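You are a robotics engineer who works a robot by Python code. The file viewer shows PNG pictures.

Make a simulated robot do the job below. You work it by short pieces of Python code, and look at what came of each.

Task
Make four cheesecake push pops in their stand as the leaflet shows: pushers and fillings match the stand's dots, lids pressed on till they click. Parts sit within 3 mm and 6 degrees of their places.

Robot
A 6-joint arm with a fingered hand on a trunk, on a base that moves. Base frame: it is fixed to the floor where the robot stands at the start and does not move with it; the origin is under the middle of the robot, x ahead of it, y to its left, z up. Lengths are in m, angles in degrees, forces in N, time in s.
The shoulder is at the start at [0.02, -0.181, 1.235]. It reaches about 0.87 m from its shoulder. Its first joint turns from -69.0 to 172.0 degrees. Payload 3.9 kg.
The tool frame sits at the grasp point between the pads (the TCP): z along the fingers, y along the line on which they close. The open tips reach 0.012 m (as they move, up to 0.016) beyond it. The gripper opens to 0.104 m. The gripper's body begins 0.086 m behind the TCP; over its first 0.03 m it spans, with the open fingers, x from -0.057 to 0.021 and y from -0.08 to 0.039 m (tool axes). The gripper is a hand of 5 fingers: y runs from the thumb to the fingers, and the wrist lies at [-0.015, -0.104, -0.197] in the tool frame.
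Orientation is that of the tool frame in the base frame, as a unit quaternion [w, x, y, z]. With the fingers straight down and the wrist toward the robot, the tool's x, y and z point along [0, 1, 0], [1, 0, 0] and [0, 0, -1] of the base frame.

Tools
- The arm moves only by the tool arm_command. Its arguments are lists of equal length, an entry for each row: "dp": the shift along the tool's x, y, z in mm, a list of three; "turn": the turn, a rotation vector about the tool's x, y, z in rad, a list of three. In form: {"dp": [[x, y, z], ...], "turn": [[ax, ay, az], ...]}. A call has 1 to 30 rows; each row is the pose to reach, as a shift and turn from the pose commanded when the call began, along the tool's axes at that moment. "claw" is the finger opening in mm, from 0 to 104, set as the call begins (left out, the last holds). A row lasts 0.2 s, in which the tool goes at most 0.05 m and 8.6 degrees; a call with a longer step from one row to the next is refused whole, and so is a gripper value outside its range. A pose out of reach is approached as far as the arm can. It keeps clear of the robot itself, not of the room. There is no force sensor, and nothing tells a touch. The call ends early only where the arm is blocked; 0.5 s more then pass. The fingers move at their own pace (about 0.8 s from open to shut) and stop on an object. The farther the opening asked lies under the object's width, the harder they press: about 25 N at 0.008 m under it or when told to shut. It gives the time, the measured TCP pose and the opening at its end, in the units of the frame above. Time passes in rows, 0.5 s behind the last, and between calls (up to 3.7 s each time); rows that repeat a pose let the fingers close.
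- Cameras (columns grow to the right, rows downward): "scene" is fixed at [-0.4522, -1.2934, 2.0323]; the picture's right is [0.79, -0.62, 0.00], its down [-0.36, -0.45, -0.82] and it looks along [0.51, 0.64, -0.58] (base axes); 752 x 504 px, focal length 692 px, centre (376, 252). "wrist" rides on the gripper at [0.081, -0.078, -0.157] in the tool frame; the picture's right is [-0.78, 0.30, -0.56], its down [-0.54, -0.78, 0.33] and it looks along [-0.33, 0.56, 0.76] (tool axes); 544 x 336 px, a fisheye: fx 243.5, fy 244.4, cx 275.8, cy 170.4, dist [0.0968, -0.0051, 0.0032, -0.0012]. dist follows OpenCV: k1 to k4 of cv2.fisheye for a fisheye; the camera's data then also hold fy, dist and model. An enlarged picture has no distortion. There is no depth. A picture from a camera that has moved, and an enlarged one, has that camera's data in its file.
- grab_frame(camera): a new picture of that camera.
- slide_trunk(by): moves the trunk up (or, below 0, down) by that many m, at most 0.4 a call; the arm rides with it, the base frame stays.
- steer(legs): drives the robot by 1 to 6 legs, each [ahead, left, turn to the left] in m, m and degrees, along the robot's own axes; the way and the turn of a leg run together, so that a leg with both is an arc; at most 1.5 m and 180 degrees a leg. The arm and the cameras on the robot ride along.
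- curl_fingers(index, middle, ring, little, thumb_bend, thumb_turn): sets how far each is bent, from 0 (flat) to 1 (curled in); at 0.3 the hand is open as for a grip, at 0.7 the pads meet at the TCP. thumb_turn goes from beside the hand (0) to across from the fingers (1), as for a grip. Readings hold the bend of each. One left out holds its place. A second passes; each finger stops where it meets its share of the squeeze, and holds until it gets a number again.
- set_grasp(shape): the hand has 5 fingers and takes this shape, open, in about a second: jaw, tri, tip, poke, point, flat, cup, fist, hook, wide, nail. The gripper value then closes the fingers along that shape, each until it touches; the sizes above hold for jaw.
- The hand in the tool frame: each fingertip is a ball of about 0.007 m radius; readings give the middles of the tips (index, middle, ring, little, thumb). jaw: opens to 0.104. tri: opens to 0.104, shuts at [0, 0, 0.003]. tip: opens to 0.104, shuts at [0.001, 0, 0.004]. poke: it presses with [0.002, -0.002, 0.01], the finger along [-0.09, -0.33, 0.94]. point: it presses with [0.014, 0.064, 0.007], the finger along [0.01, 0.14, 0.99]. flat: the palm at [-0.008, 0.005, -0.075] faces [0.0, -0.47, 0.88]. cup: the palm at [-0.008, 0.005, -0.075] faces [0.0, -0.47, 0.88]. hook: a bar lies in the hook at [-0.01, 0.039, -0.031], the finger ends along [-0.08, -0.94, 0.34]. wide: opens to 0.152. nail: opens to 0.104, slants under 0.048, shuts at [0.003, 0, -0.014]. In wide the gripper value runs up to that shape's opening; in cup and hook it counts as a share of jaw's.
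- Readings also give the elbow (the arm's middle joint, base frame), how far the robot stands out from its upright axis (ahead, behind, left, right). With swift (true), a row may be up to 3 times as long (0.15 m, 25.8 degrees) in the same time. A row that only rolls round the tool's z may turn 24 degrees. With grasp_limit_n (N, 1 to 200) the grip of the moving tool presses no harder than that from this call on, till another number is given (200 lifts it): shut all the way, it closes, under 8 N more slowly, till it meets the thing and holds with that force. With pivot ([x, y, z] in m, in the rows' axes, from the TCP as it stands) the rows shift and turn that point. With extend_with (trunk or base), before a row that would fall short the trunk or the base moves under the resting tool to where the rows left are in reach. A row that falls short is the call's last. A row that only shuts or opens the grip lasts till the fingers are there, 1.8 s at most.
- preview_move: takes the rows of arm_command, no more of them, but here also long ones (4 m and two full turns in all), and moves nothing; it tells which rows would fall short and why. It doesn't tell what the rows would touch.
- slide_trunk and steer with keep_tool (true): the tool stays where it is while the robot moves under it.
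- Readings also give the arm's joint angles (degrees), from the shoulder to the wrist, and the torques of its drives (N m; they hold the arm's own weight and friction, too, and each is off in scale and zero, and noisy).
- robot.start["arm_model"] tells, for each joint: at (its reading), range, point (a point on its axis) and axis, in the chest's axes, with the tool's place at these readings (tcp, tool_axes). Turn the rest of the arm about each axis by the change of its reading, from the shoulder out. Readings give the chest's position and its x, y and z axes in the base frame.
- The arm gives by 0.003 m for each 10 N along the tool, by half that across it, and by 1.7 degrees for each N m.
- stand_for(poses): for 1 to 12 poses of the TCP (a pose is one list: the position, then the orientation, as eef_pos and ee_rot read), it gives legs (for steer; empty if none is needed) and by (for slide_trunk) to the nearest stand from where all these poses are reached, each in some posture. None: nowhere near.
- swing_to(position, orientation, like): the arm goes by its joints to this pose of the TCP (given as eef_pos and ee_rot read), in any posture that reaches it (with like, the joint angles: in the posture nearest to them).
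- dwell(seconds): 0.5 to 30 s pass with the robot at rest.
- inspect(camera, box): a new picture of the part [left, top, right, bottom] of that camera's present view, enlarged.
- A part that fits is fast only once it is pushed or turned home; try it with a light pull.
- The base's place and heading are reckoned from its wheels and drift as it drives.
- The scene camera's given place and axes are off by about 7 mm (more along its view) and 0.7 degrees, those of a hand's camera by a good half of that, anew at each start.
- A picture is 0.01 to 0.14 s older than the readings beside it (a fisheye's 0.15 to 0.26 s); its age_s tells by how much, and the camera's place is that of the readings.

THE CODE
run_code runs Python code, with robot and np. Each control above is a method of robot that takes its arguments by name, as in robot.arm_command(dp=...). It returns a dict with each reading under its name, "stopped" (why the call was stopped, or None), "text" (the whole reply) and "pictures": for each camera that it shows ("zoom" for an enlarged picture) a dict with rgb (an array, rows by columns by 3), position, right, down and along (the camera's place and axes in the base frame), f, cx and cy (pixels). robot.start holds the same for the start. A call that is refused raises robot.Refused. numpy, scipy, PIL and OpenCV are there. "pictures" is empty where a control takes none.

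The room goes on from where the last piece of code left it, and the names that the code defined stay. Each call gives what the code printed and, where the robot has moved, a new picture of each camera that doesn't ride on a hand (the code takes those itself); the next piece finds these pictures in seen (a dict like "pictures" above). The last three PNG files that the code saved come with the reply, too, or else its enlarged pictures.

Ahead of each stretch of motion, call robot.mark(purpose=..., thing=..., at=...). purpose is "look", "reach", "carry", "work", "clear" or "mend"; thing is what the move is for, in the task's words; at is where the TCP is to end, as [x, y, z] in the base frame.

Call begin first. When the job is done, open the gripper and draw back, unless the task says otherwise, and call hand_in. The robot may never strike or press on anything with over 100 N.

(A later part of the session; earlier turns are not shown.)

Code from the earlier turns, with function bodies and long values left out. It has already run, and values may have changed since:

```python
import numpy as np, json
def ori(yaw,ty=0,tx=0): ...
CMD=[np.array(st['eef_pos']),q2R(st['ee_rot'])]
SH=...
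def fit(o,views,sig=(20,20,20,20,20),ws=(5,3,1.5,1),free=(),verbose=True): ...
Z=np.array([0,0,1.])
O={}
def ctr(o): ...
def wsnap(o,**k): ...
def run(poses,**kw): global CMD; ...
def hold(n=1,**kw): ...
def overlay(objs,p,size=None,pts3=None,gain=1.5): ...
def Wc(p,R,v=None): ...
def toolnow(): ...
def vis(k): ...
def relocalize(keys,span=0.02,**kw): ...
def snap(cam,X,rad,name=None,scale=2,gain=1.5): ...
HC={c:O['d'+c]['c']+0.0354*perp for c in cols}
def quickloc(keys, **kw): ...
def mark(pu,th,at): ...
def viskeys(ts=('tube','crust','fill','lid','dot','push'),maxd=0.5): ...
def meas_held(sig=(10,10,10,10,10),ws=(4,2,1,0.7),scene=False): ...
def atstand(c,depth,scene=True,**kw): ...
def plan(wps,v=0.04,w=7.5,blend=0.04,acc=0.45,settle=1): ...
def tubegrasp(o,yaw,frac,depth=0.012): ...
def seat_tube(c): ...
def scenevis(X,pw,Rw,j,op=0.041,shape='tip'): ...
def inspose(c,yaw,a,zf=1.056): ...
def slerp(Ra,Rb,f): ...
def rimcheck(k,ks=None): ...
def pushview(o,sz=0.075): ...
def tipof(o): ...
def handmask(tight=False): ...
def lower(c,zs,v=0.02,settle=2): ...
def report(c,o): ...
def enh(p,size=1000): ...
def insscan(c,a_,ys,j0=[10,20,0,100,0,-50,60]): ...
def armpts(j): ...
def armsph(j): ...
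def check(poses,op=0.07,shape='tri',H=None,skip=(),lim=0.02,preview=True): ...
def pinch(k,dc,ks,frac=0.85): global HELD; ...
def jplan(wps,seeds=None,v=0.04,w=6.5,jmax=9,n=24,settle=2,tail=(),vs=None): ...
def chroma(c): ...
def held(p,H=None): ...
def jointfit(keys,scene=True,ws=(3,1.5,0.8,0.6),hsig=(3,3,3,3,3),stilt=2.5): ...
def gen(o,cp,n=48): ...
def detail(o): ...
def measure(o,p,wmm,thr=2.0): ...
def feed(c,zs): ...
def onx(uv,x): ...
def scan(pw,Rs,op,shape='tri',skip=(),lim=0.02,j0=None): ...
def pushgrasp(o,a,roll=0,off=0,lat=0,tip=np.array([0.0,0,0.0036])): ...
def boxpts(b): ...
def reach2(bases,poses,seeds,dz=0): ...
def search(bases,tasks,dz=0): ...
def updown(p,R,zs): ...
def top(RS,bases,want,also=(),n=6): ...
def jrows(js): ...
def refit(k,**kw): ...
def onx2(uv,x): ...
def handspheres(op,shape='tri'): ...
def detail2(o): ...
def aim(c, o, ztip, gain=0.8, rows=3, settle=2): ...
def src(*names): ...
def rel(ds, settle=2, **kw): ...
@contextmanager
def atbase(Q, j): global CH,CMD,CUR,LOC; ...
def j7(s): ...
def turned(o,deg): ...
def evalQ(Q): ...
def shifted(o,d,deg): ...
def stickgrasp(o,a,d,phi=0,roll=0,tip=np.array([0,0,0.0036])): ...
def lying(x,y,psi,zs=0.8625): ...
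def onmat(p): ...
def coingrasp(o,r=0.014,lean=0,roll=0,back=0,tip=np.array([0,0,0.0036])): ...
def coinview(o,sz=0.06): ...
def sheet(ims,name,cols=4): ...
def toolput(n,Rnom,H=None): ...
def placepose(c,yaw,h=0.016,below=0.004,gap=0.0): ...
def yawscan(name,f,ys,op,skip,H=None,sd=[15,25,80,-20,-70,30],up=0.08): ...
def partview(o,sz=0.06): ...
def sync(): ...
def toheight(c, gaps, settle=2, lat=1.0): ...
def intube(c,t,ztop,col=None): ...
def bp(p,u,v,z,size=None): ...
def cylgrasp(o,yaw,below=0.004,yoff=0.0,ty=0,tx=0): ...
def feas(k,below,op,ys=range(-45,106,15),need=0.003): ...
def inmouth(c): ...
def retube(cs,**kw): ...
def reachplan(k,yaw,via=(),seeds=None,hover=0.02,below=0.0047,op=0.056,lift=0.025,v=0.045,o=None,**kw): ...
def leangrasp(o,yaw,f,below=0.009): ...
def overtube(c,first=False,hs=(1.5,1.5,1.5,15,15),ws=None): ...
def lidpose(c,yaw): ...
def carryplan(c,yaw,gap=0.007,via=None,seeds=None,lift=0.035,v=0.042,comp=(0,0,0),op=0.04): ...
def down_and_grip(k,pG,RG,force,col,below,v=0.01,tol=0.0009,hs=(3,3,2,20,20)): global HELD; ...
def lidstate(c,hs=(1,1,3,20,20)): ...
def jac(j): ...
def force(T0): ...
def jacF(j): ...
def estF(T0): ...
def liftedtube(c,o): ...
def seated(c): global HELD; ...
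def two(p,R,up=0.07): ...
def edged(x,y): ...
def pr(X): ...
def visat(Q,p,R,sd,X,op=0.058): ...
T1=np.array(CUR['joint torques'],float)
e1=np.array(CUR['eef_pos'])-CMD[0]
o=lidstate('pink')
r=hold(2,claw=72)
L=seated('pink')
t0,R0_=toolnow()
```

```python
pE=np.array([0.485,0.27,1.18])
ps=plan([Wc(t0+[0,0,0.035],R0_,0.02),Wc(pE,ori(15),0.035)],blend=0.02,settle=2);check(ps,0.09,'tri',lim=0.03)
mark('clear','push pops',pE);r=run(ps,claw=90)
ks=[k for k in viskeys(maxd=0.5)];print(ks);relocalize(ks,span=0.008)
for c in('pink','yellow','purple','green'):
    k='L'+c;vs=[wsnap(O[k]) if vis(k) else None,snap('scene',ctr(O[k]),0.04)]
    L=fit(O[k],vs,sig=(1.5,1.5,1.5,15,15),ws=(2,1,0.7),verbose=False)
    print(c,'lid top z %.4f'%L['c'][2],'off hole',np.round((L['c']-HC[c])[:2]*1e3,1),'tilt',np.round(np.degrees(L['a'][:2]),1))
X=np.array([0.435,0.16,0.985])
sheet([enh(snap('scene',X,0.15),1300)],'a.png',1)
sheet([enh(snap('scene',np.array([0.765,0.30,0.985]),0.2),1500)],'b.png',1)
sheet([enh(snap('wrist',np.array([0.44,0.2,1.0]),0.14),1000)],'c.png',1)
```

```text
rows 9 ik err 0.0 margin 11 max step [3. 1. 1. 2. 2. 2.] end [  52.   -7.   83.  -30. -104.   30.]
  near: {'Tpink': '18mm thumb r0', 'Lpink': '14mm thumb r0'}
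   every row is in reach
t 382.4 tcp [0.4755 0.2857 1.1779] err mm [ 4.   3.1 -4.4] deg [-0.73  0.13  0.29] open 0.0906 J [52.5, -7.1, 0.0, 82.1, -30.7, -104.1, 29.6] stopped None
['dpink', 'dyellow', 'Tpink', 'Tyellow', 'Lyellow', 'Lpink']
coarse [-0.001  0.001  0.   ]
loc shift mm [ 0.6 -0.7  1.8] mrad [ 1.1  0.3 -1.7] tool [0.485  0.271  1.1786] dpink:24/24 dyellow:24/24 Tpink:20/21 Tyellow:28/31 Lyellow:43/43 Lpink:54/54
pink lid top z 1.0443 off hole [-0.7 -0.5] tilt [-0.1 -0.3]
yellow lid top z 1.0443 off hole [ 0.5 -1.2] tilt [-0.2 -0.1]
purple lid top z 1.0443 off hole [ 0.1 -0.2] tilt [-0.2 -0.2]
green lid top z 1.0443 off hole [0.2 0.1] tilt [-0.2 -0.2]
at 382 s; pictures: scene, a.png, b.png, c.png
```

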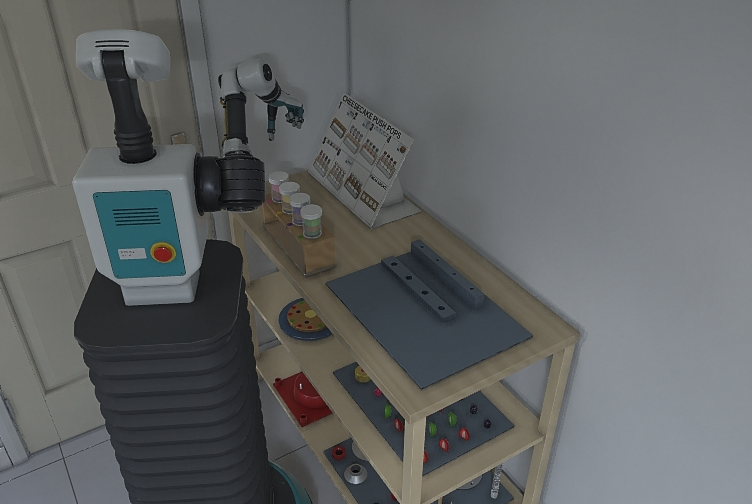

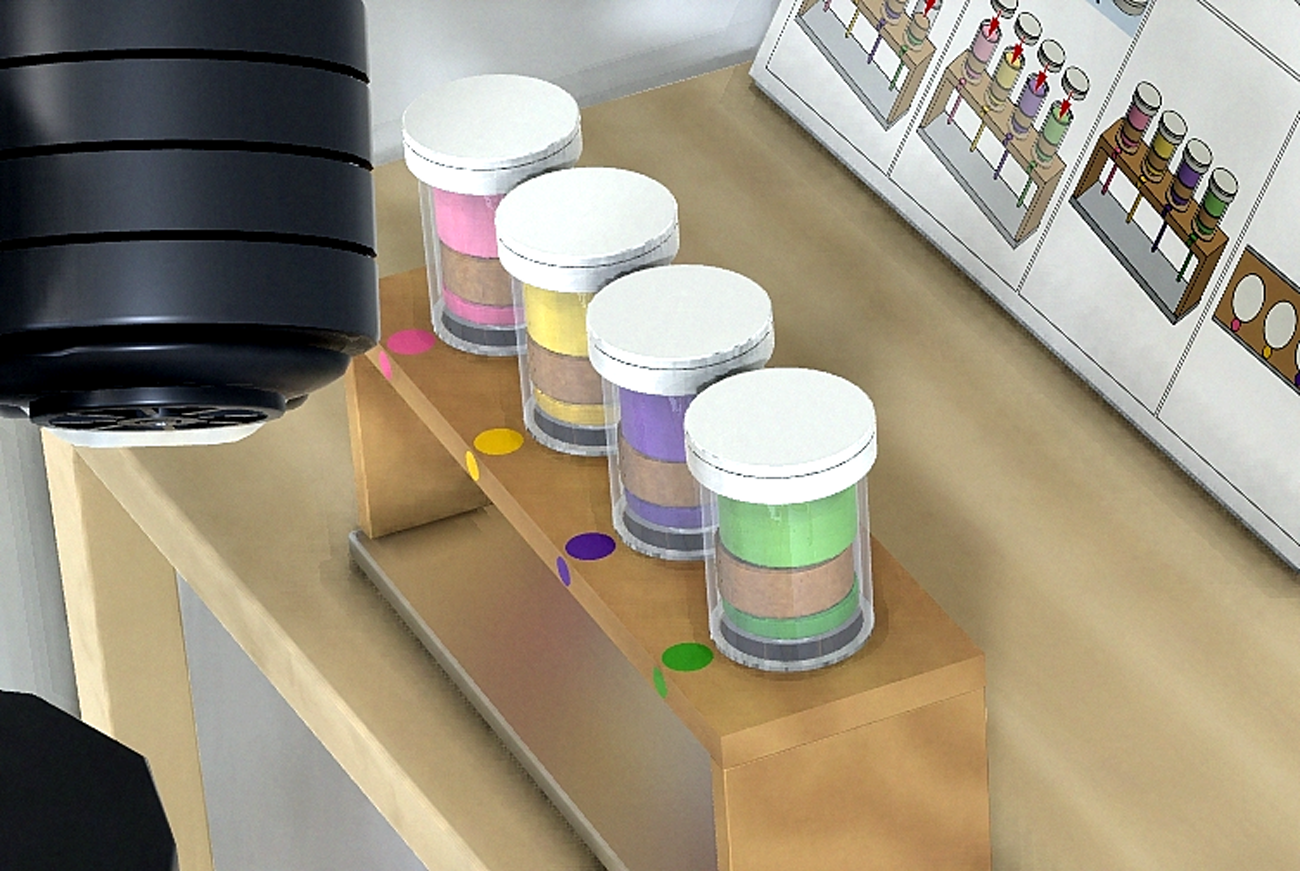

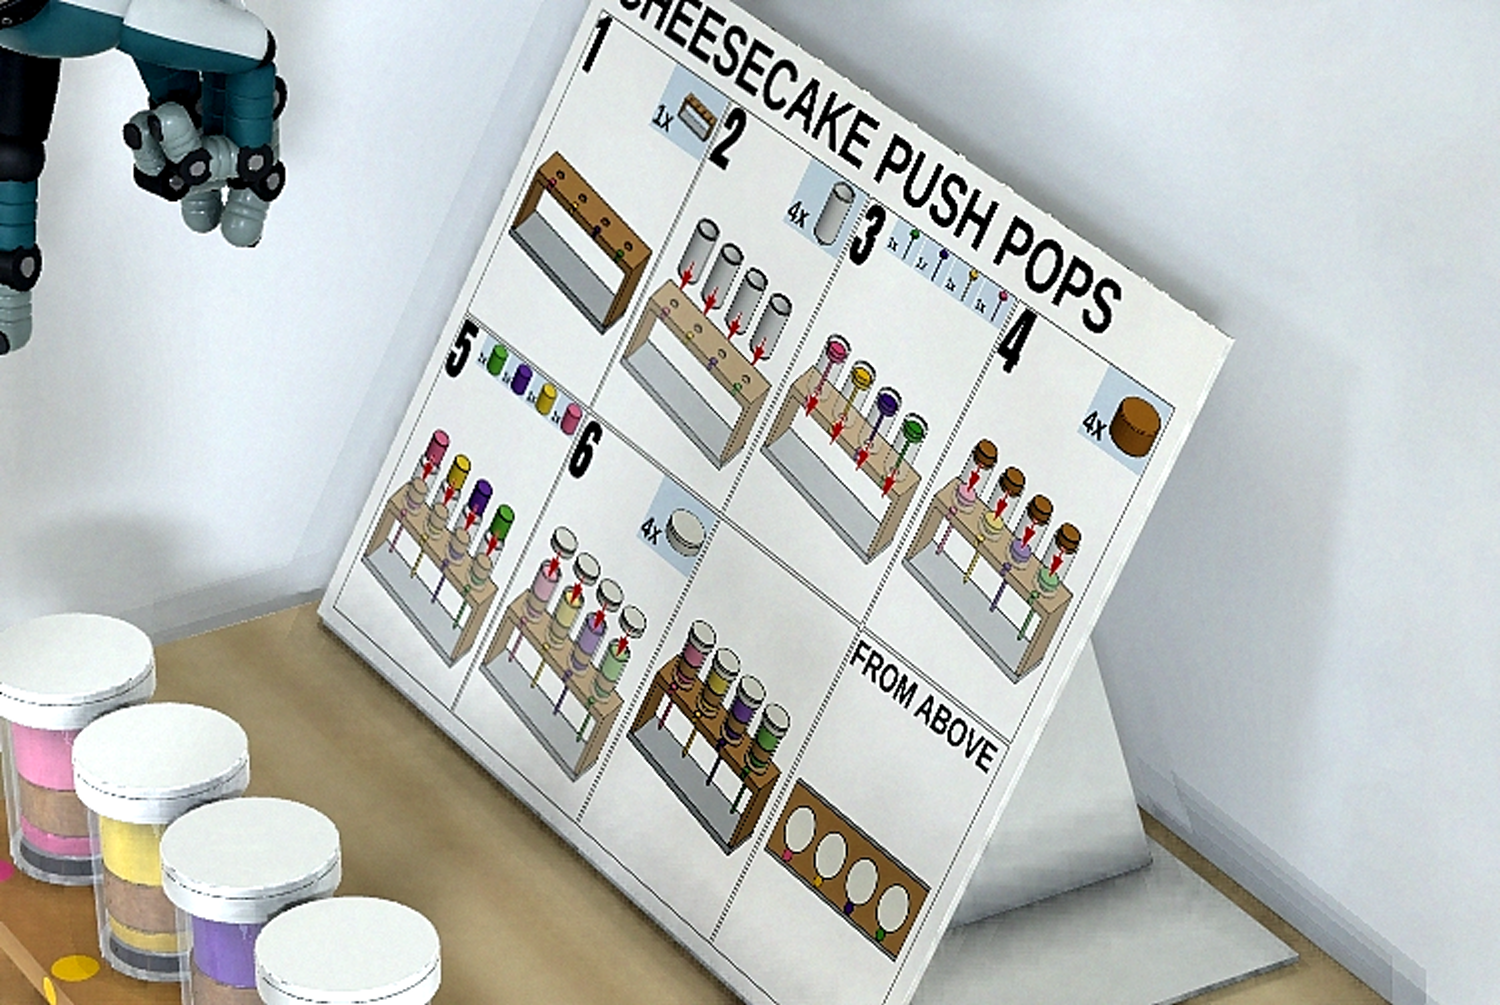

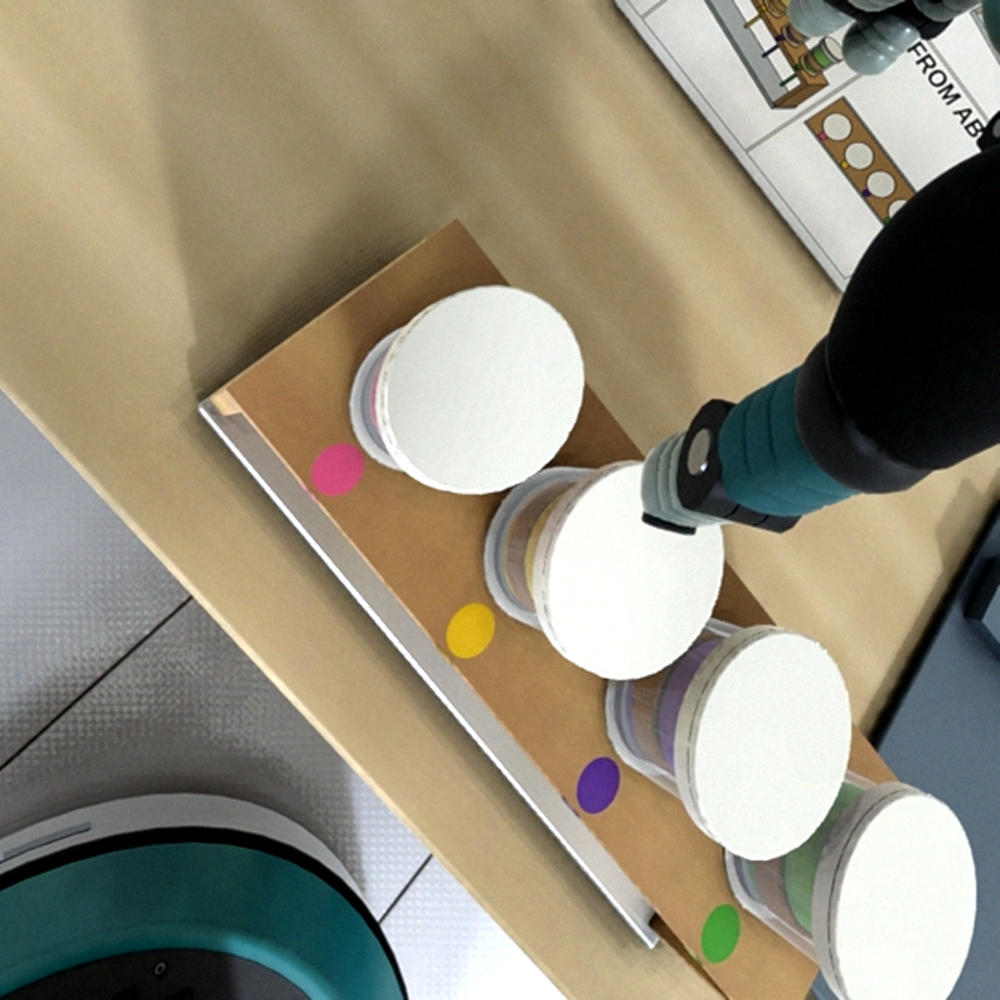

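```python
print({k:SH[k] for k in SH if k in('crust','fill','push','tube')})
print({k:(O[k]['t'],np.round(O[k]['c'],4)) for k in O})
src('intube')
ims=[]
for c in('pink','yellow','purple','green'):
    X=np.r_[O['L'+c]['c'][:2],0.997];p=snap('scene',X,0.036)
    a=np.linspace(0,2*np.pi,90);ring=np.c_[HC[c][0]+SH['crust']['r']*np.cos(a),HC[c][1]+SH['crust']['r']*np.sin(a),a*0+1.0017]
    oc=dict(n='c',t='crust',c=np.r_[HC[c][:2],1.0017],a=Z.copy())
    ims.append(overlay([oc],p,900))
sheet(ims,'a.png',2)
```

```text
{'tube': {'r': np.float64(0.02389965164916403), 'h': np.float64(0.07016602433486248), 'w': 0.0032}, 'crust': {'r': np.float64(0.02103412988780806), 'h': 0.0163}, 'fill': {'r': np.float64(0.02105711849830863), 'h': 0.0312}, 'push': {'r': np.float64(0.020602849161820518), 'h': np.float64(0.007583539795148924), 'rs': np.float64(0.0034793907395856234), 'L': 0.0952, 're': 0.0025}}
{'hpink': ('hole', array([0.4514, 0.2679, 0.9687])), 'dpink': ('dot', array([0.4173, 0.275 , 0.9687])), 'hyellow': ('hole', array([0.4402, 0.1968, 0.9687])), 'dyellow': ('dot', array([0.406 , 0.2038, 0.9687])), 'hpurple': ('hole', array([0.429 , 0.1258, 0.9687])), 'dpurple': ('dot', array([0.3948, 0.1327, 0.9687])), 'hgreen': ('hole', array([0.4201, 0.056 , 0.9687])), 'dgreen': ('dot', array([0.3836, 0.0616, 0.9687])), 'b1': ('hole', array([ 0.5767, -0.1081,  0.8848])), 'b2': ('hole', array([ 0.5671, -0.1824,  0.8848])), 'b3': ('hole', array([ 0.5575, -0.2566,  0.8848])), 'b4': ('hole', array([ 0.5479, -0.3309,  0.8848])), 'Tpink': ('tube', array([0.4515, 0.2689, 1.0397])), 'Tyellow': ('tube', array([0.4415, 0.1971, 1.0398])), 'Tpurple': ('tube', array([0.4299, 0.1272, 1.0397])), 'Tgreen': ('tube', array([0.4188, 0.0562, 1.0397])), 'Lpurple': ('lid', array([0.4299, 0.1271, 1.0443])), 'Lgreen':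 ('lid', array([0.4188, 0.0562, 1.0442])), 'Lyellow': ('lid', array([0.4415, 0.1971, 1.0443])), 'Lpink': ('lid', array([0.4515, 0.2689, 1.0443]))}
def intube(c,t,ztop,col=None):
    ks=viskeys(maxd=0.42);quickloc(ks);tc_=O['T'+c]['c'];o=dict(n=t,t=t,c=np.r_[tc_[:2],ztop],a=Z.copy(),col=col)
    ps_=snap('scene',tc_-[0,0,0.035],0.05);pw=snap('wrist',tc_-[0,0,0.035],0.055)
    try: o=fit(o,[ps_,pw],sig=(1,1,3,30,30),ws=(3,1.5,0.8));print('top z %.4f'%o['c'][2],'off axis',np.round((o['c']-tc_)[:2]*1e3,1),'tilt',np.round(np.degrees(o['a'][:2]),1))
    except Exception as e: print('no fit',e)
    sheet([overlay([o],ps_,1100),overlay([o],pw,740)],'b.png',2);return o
at 382 s; pictures: a.png
```

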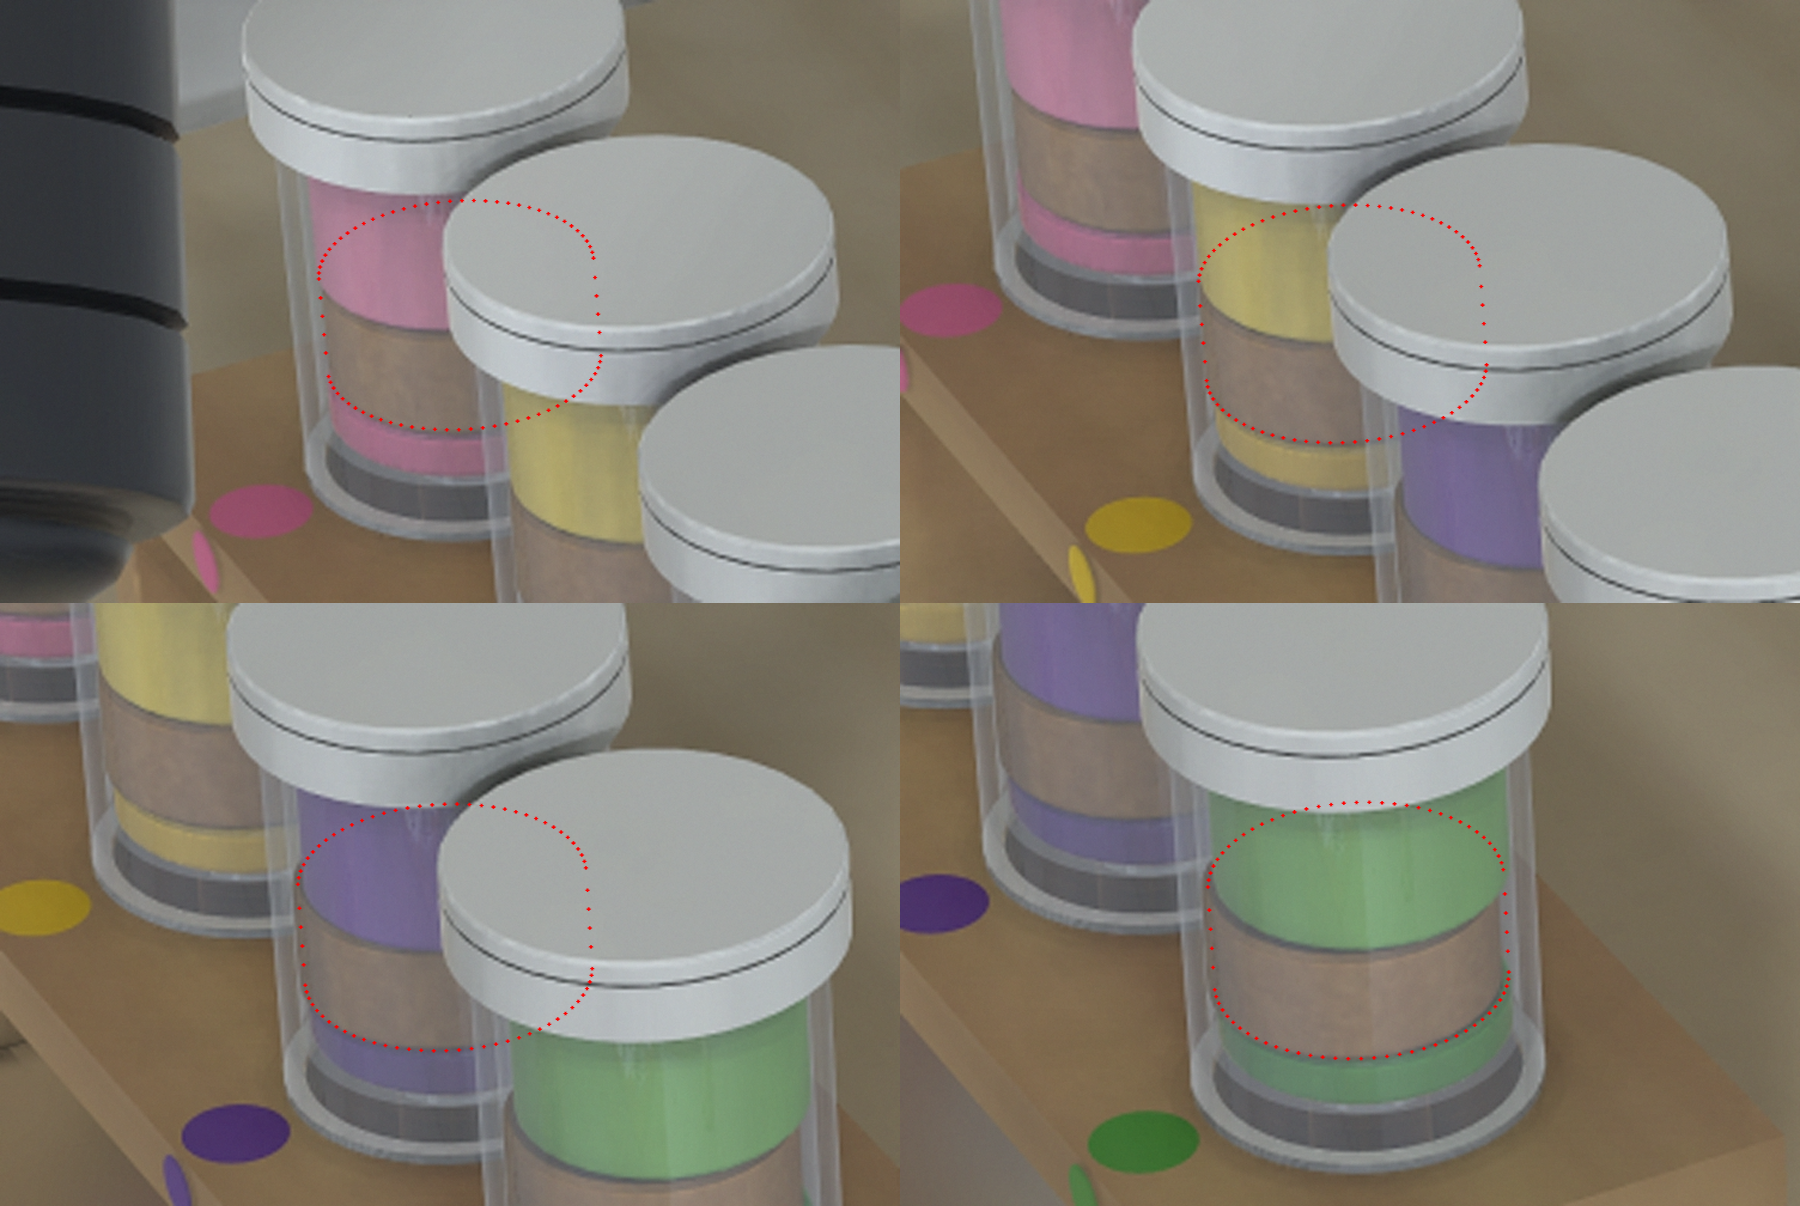

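Request:
hand_in()

```text
Handed in.
```

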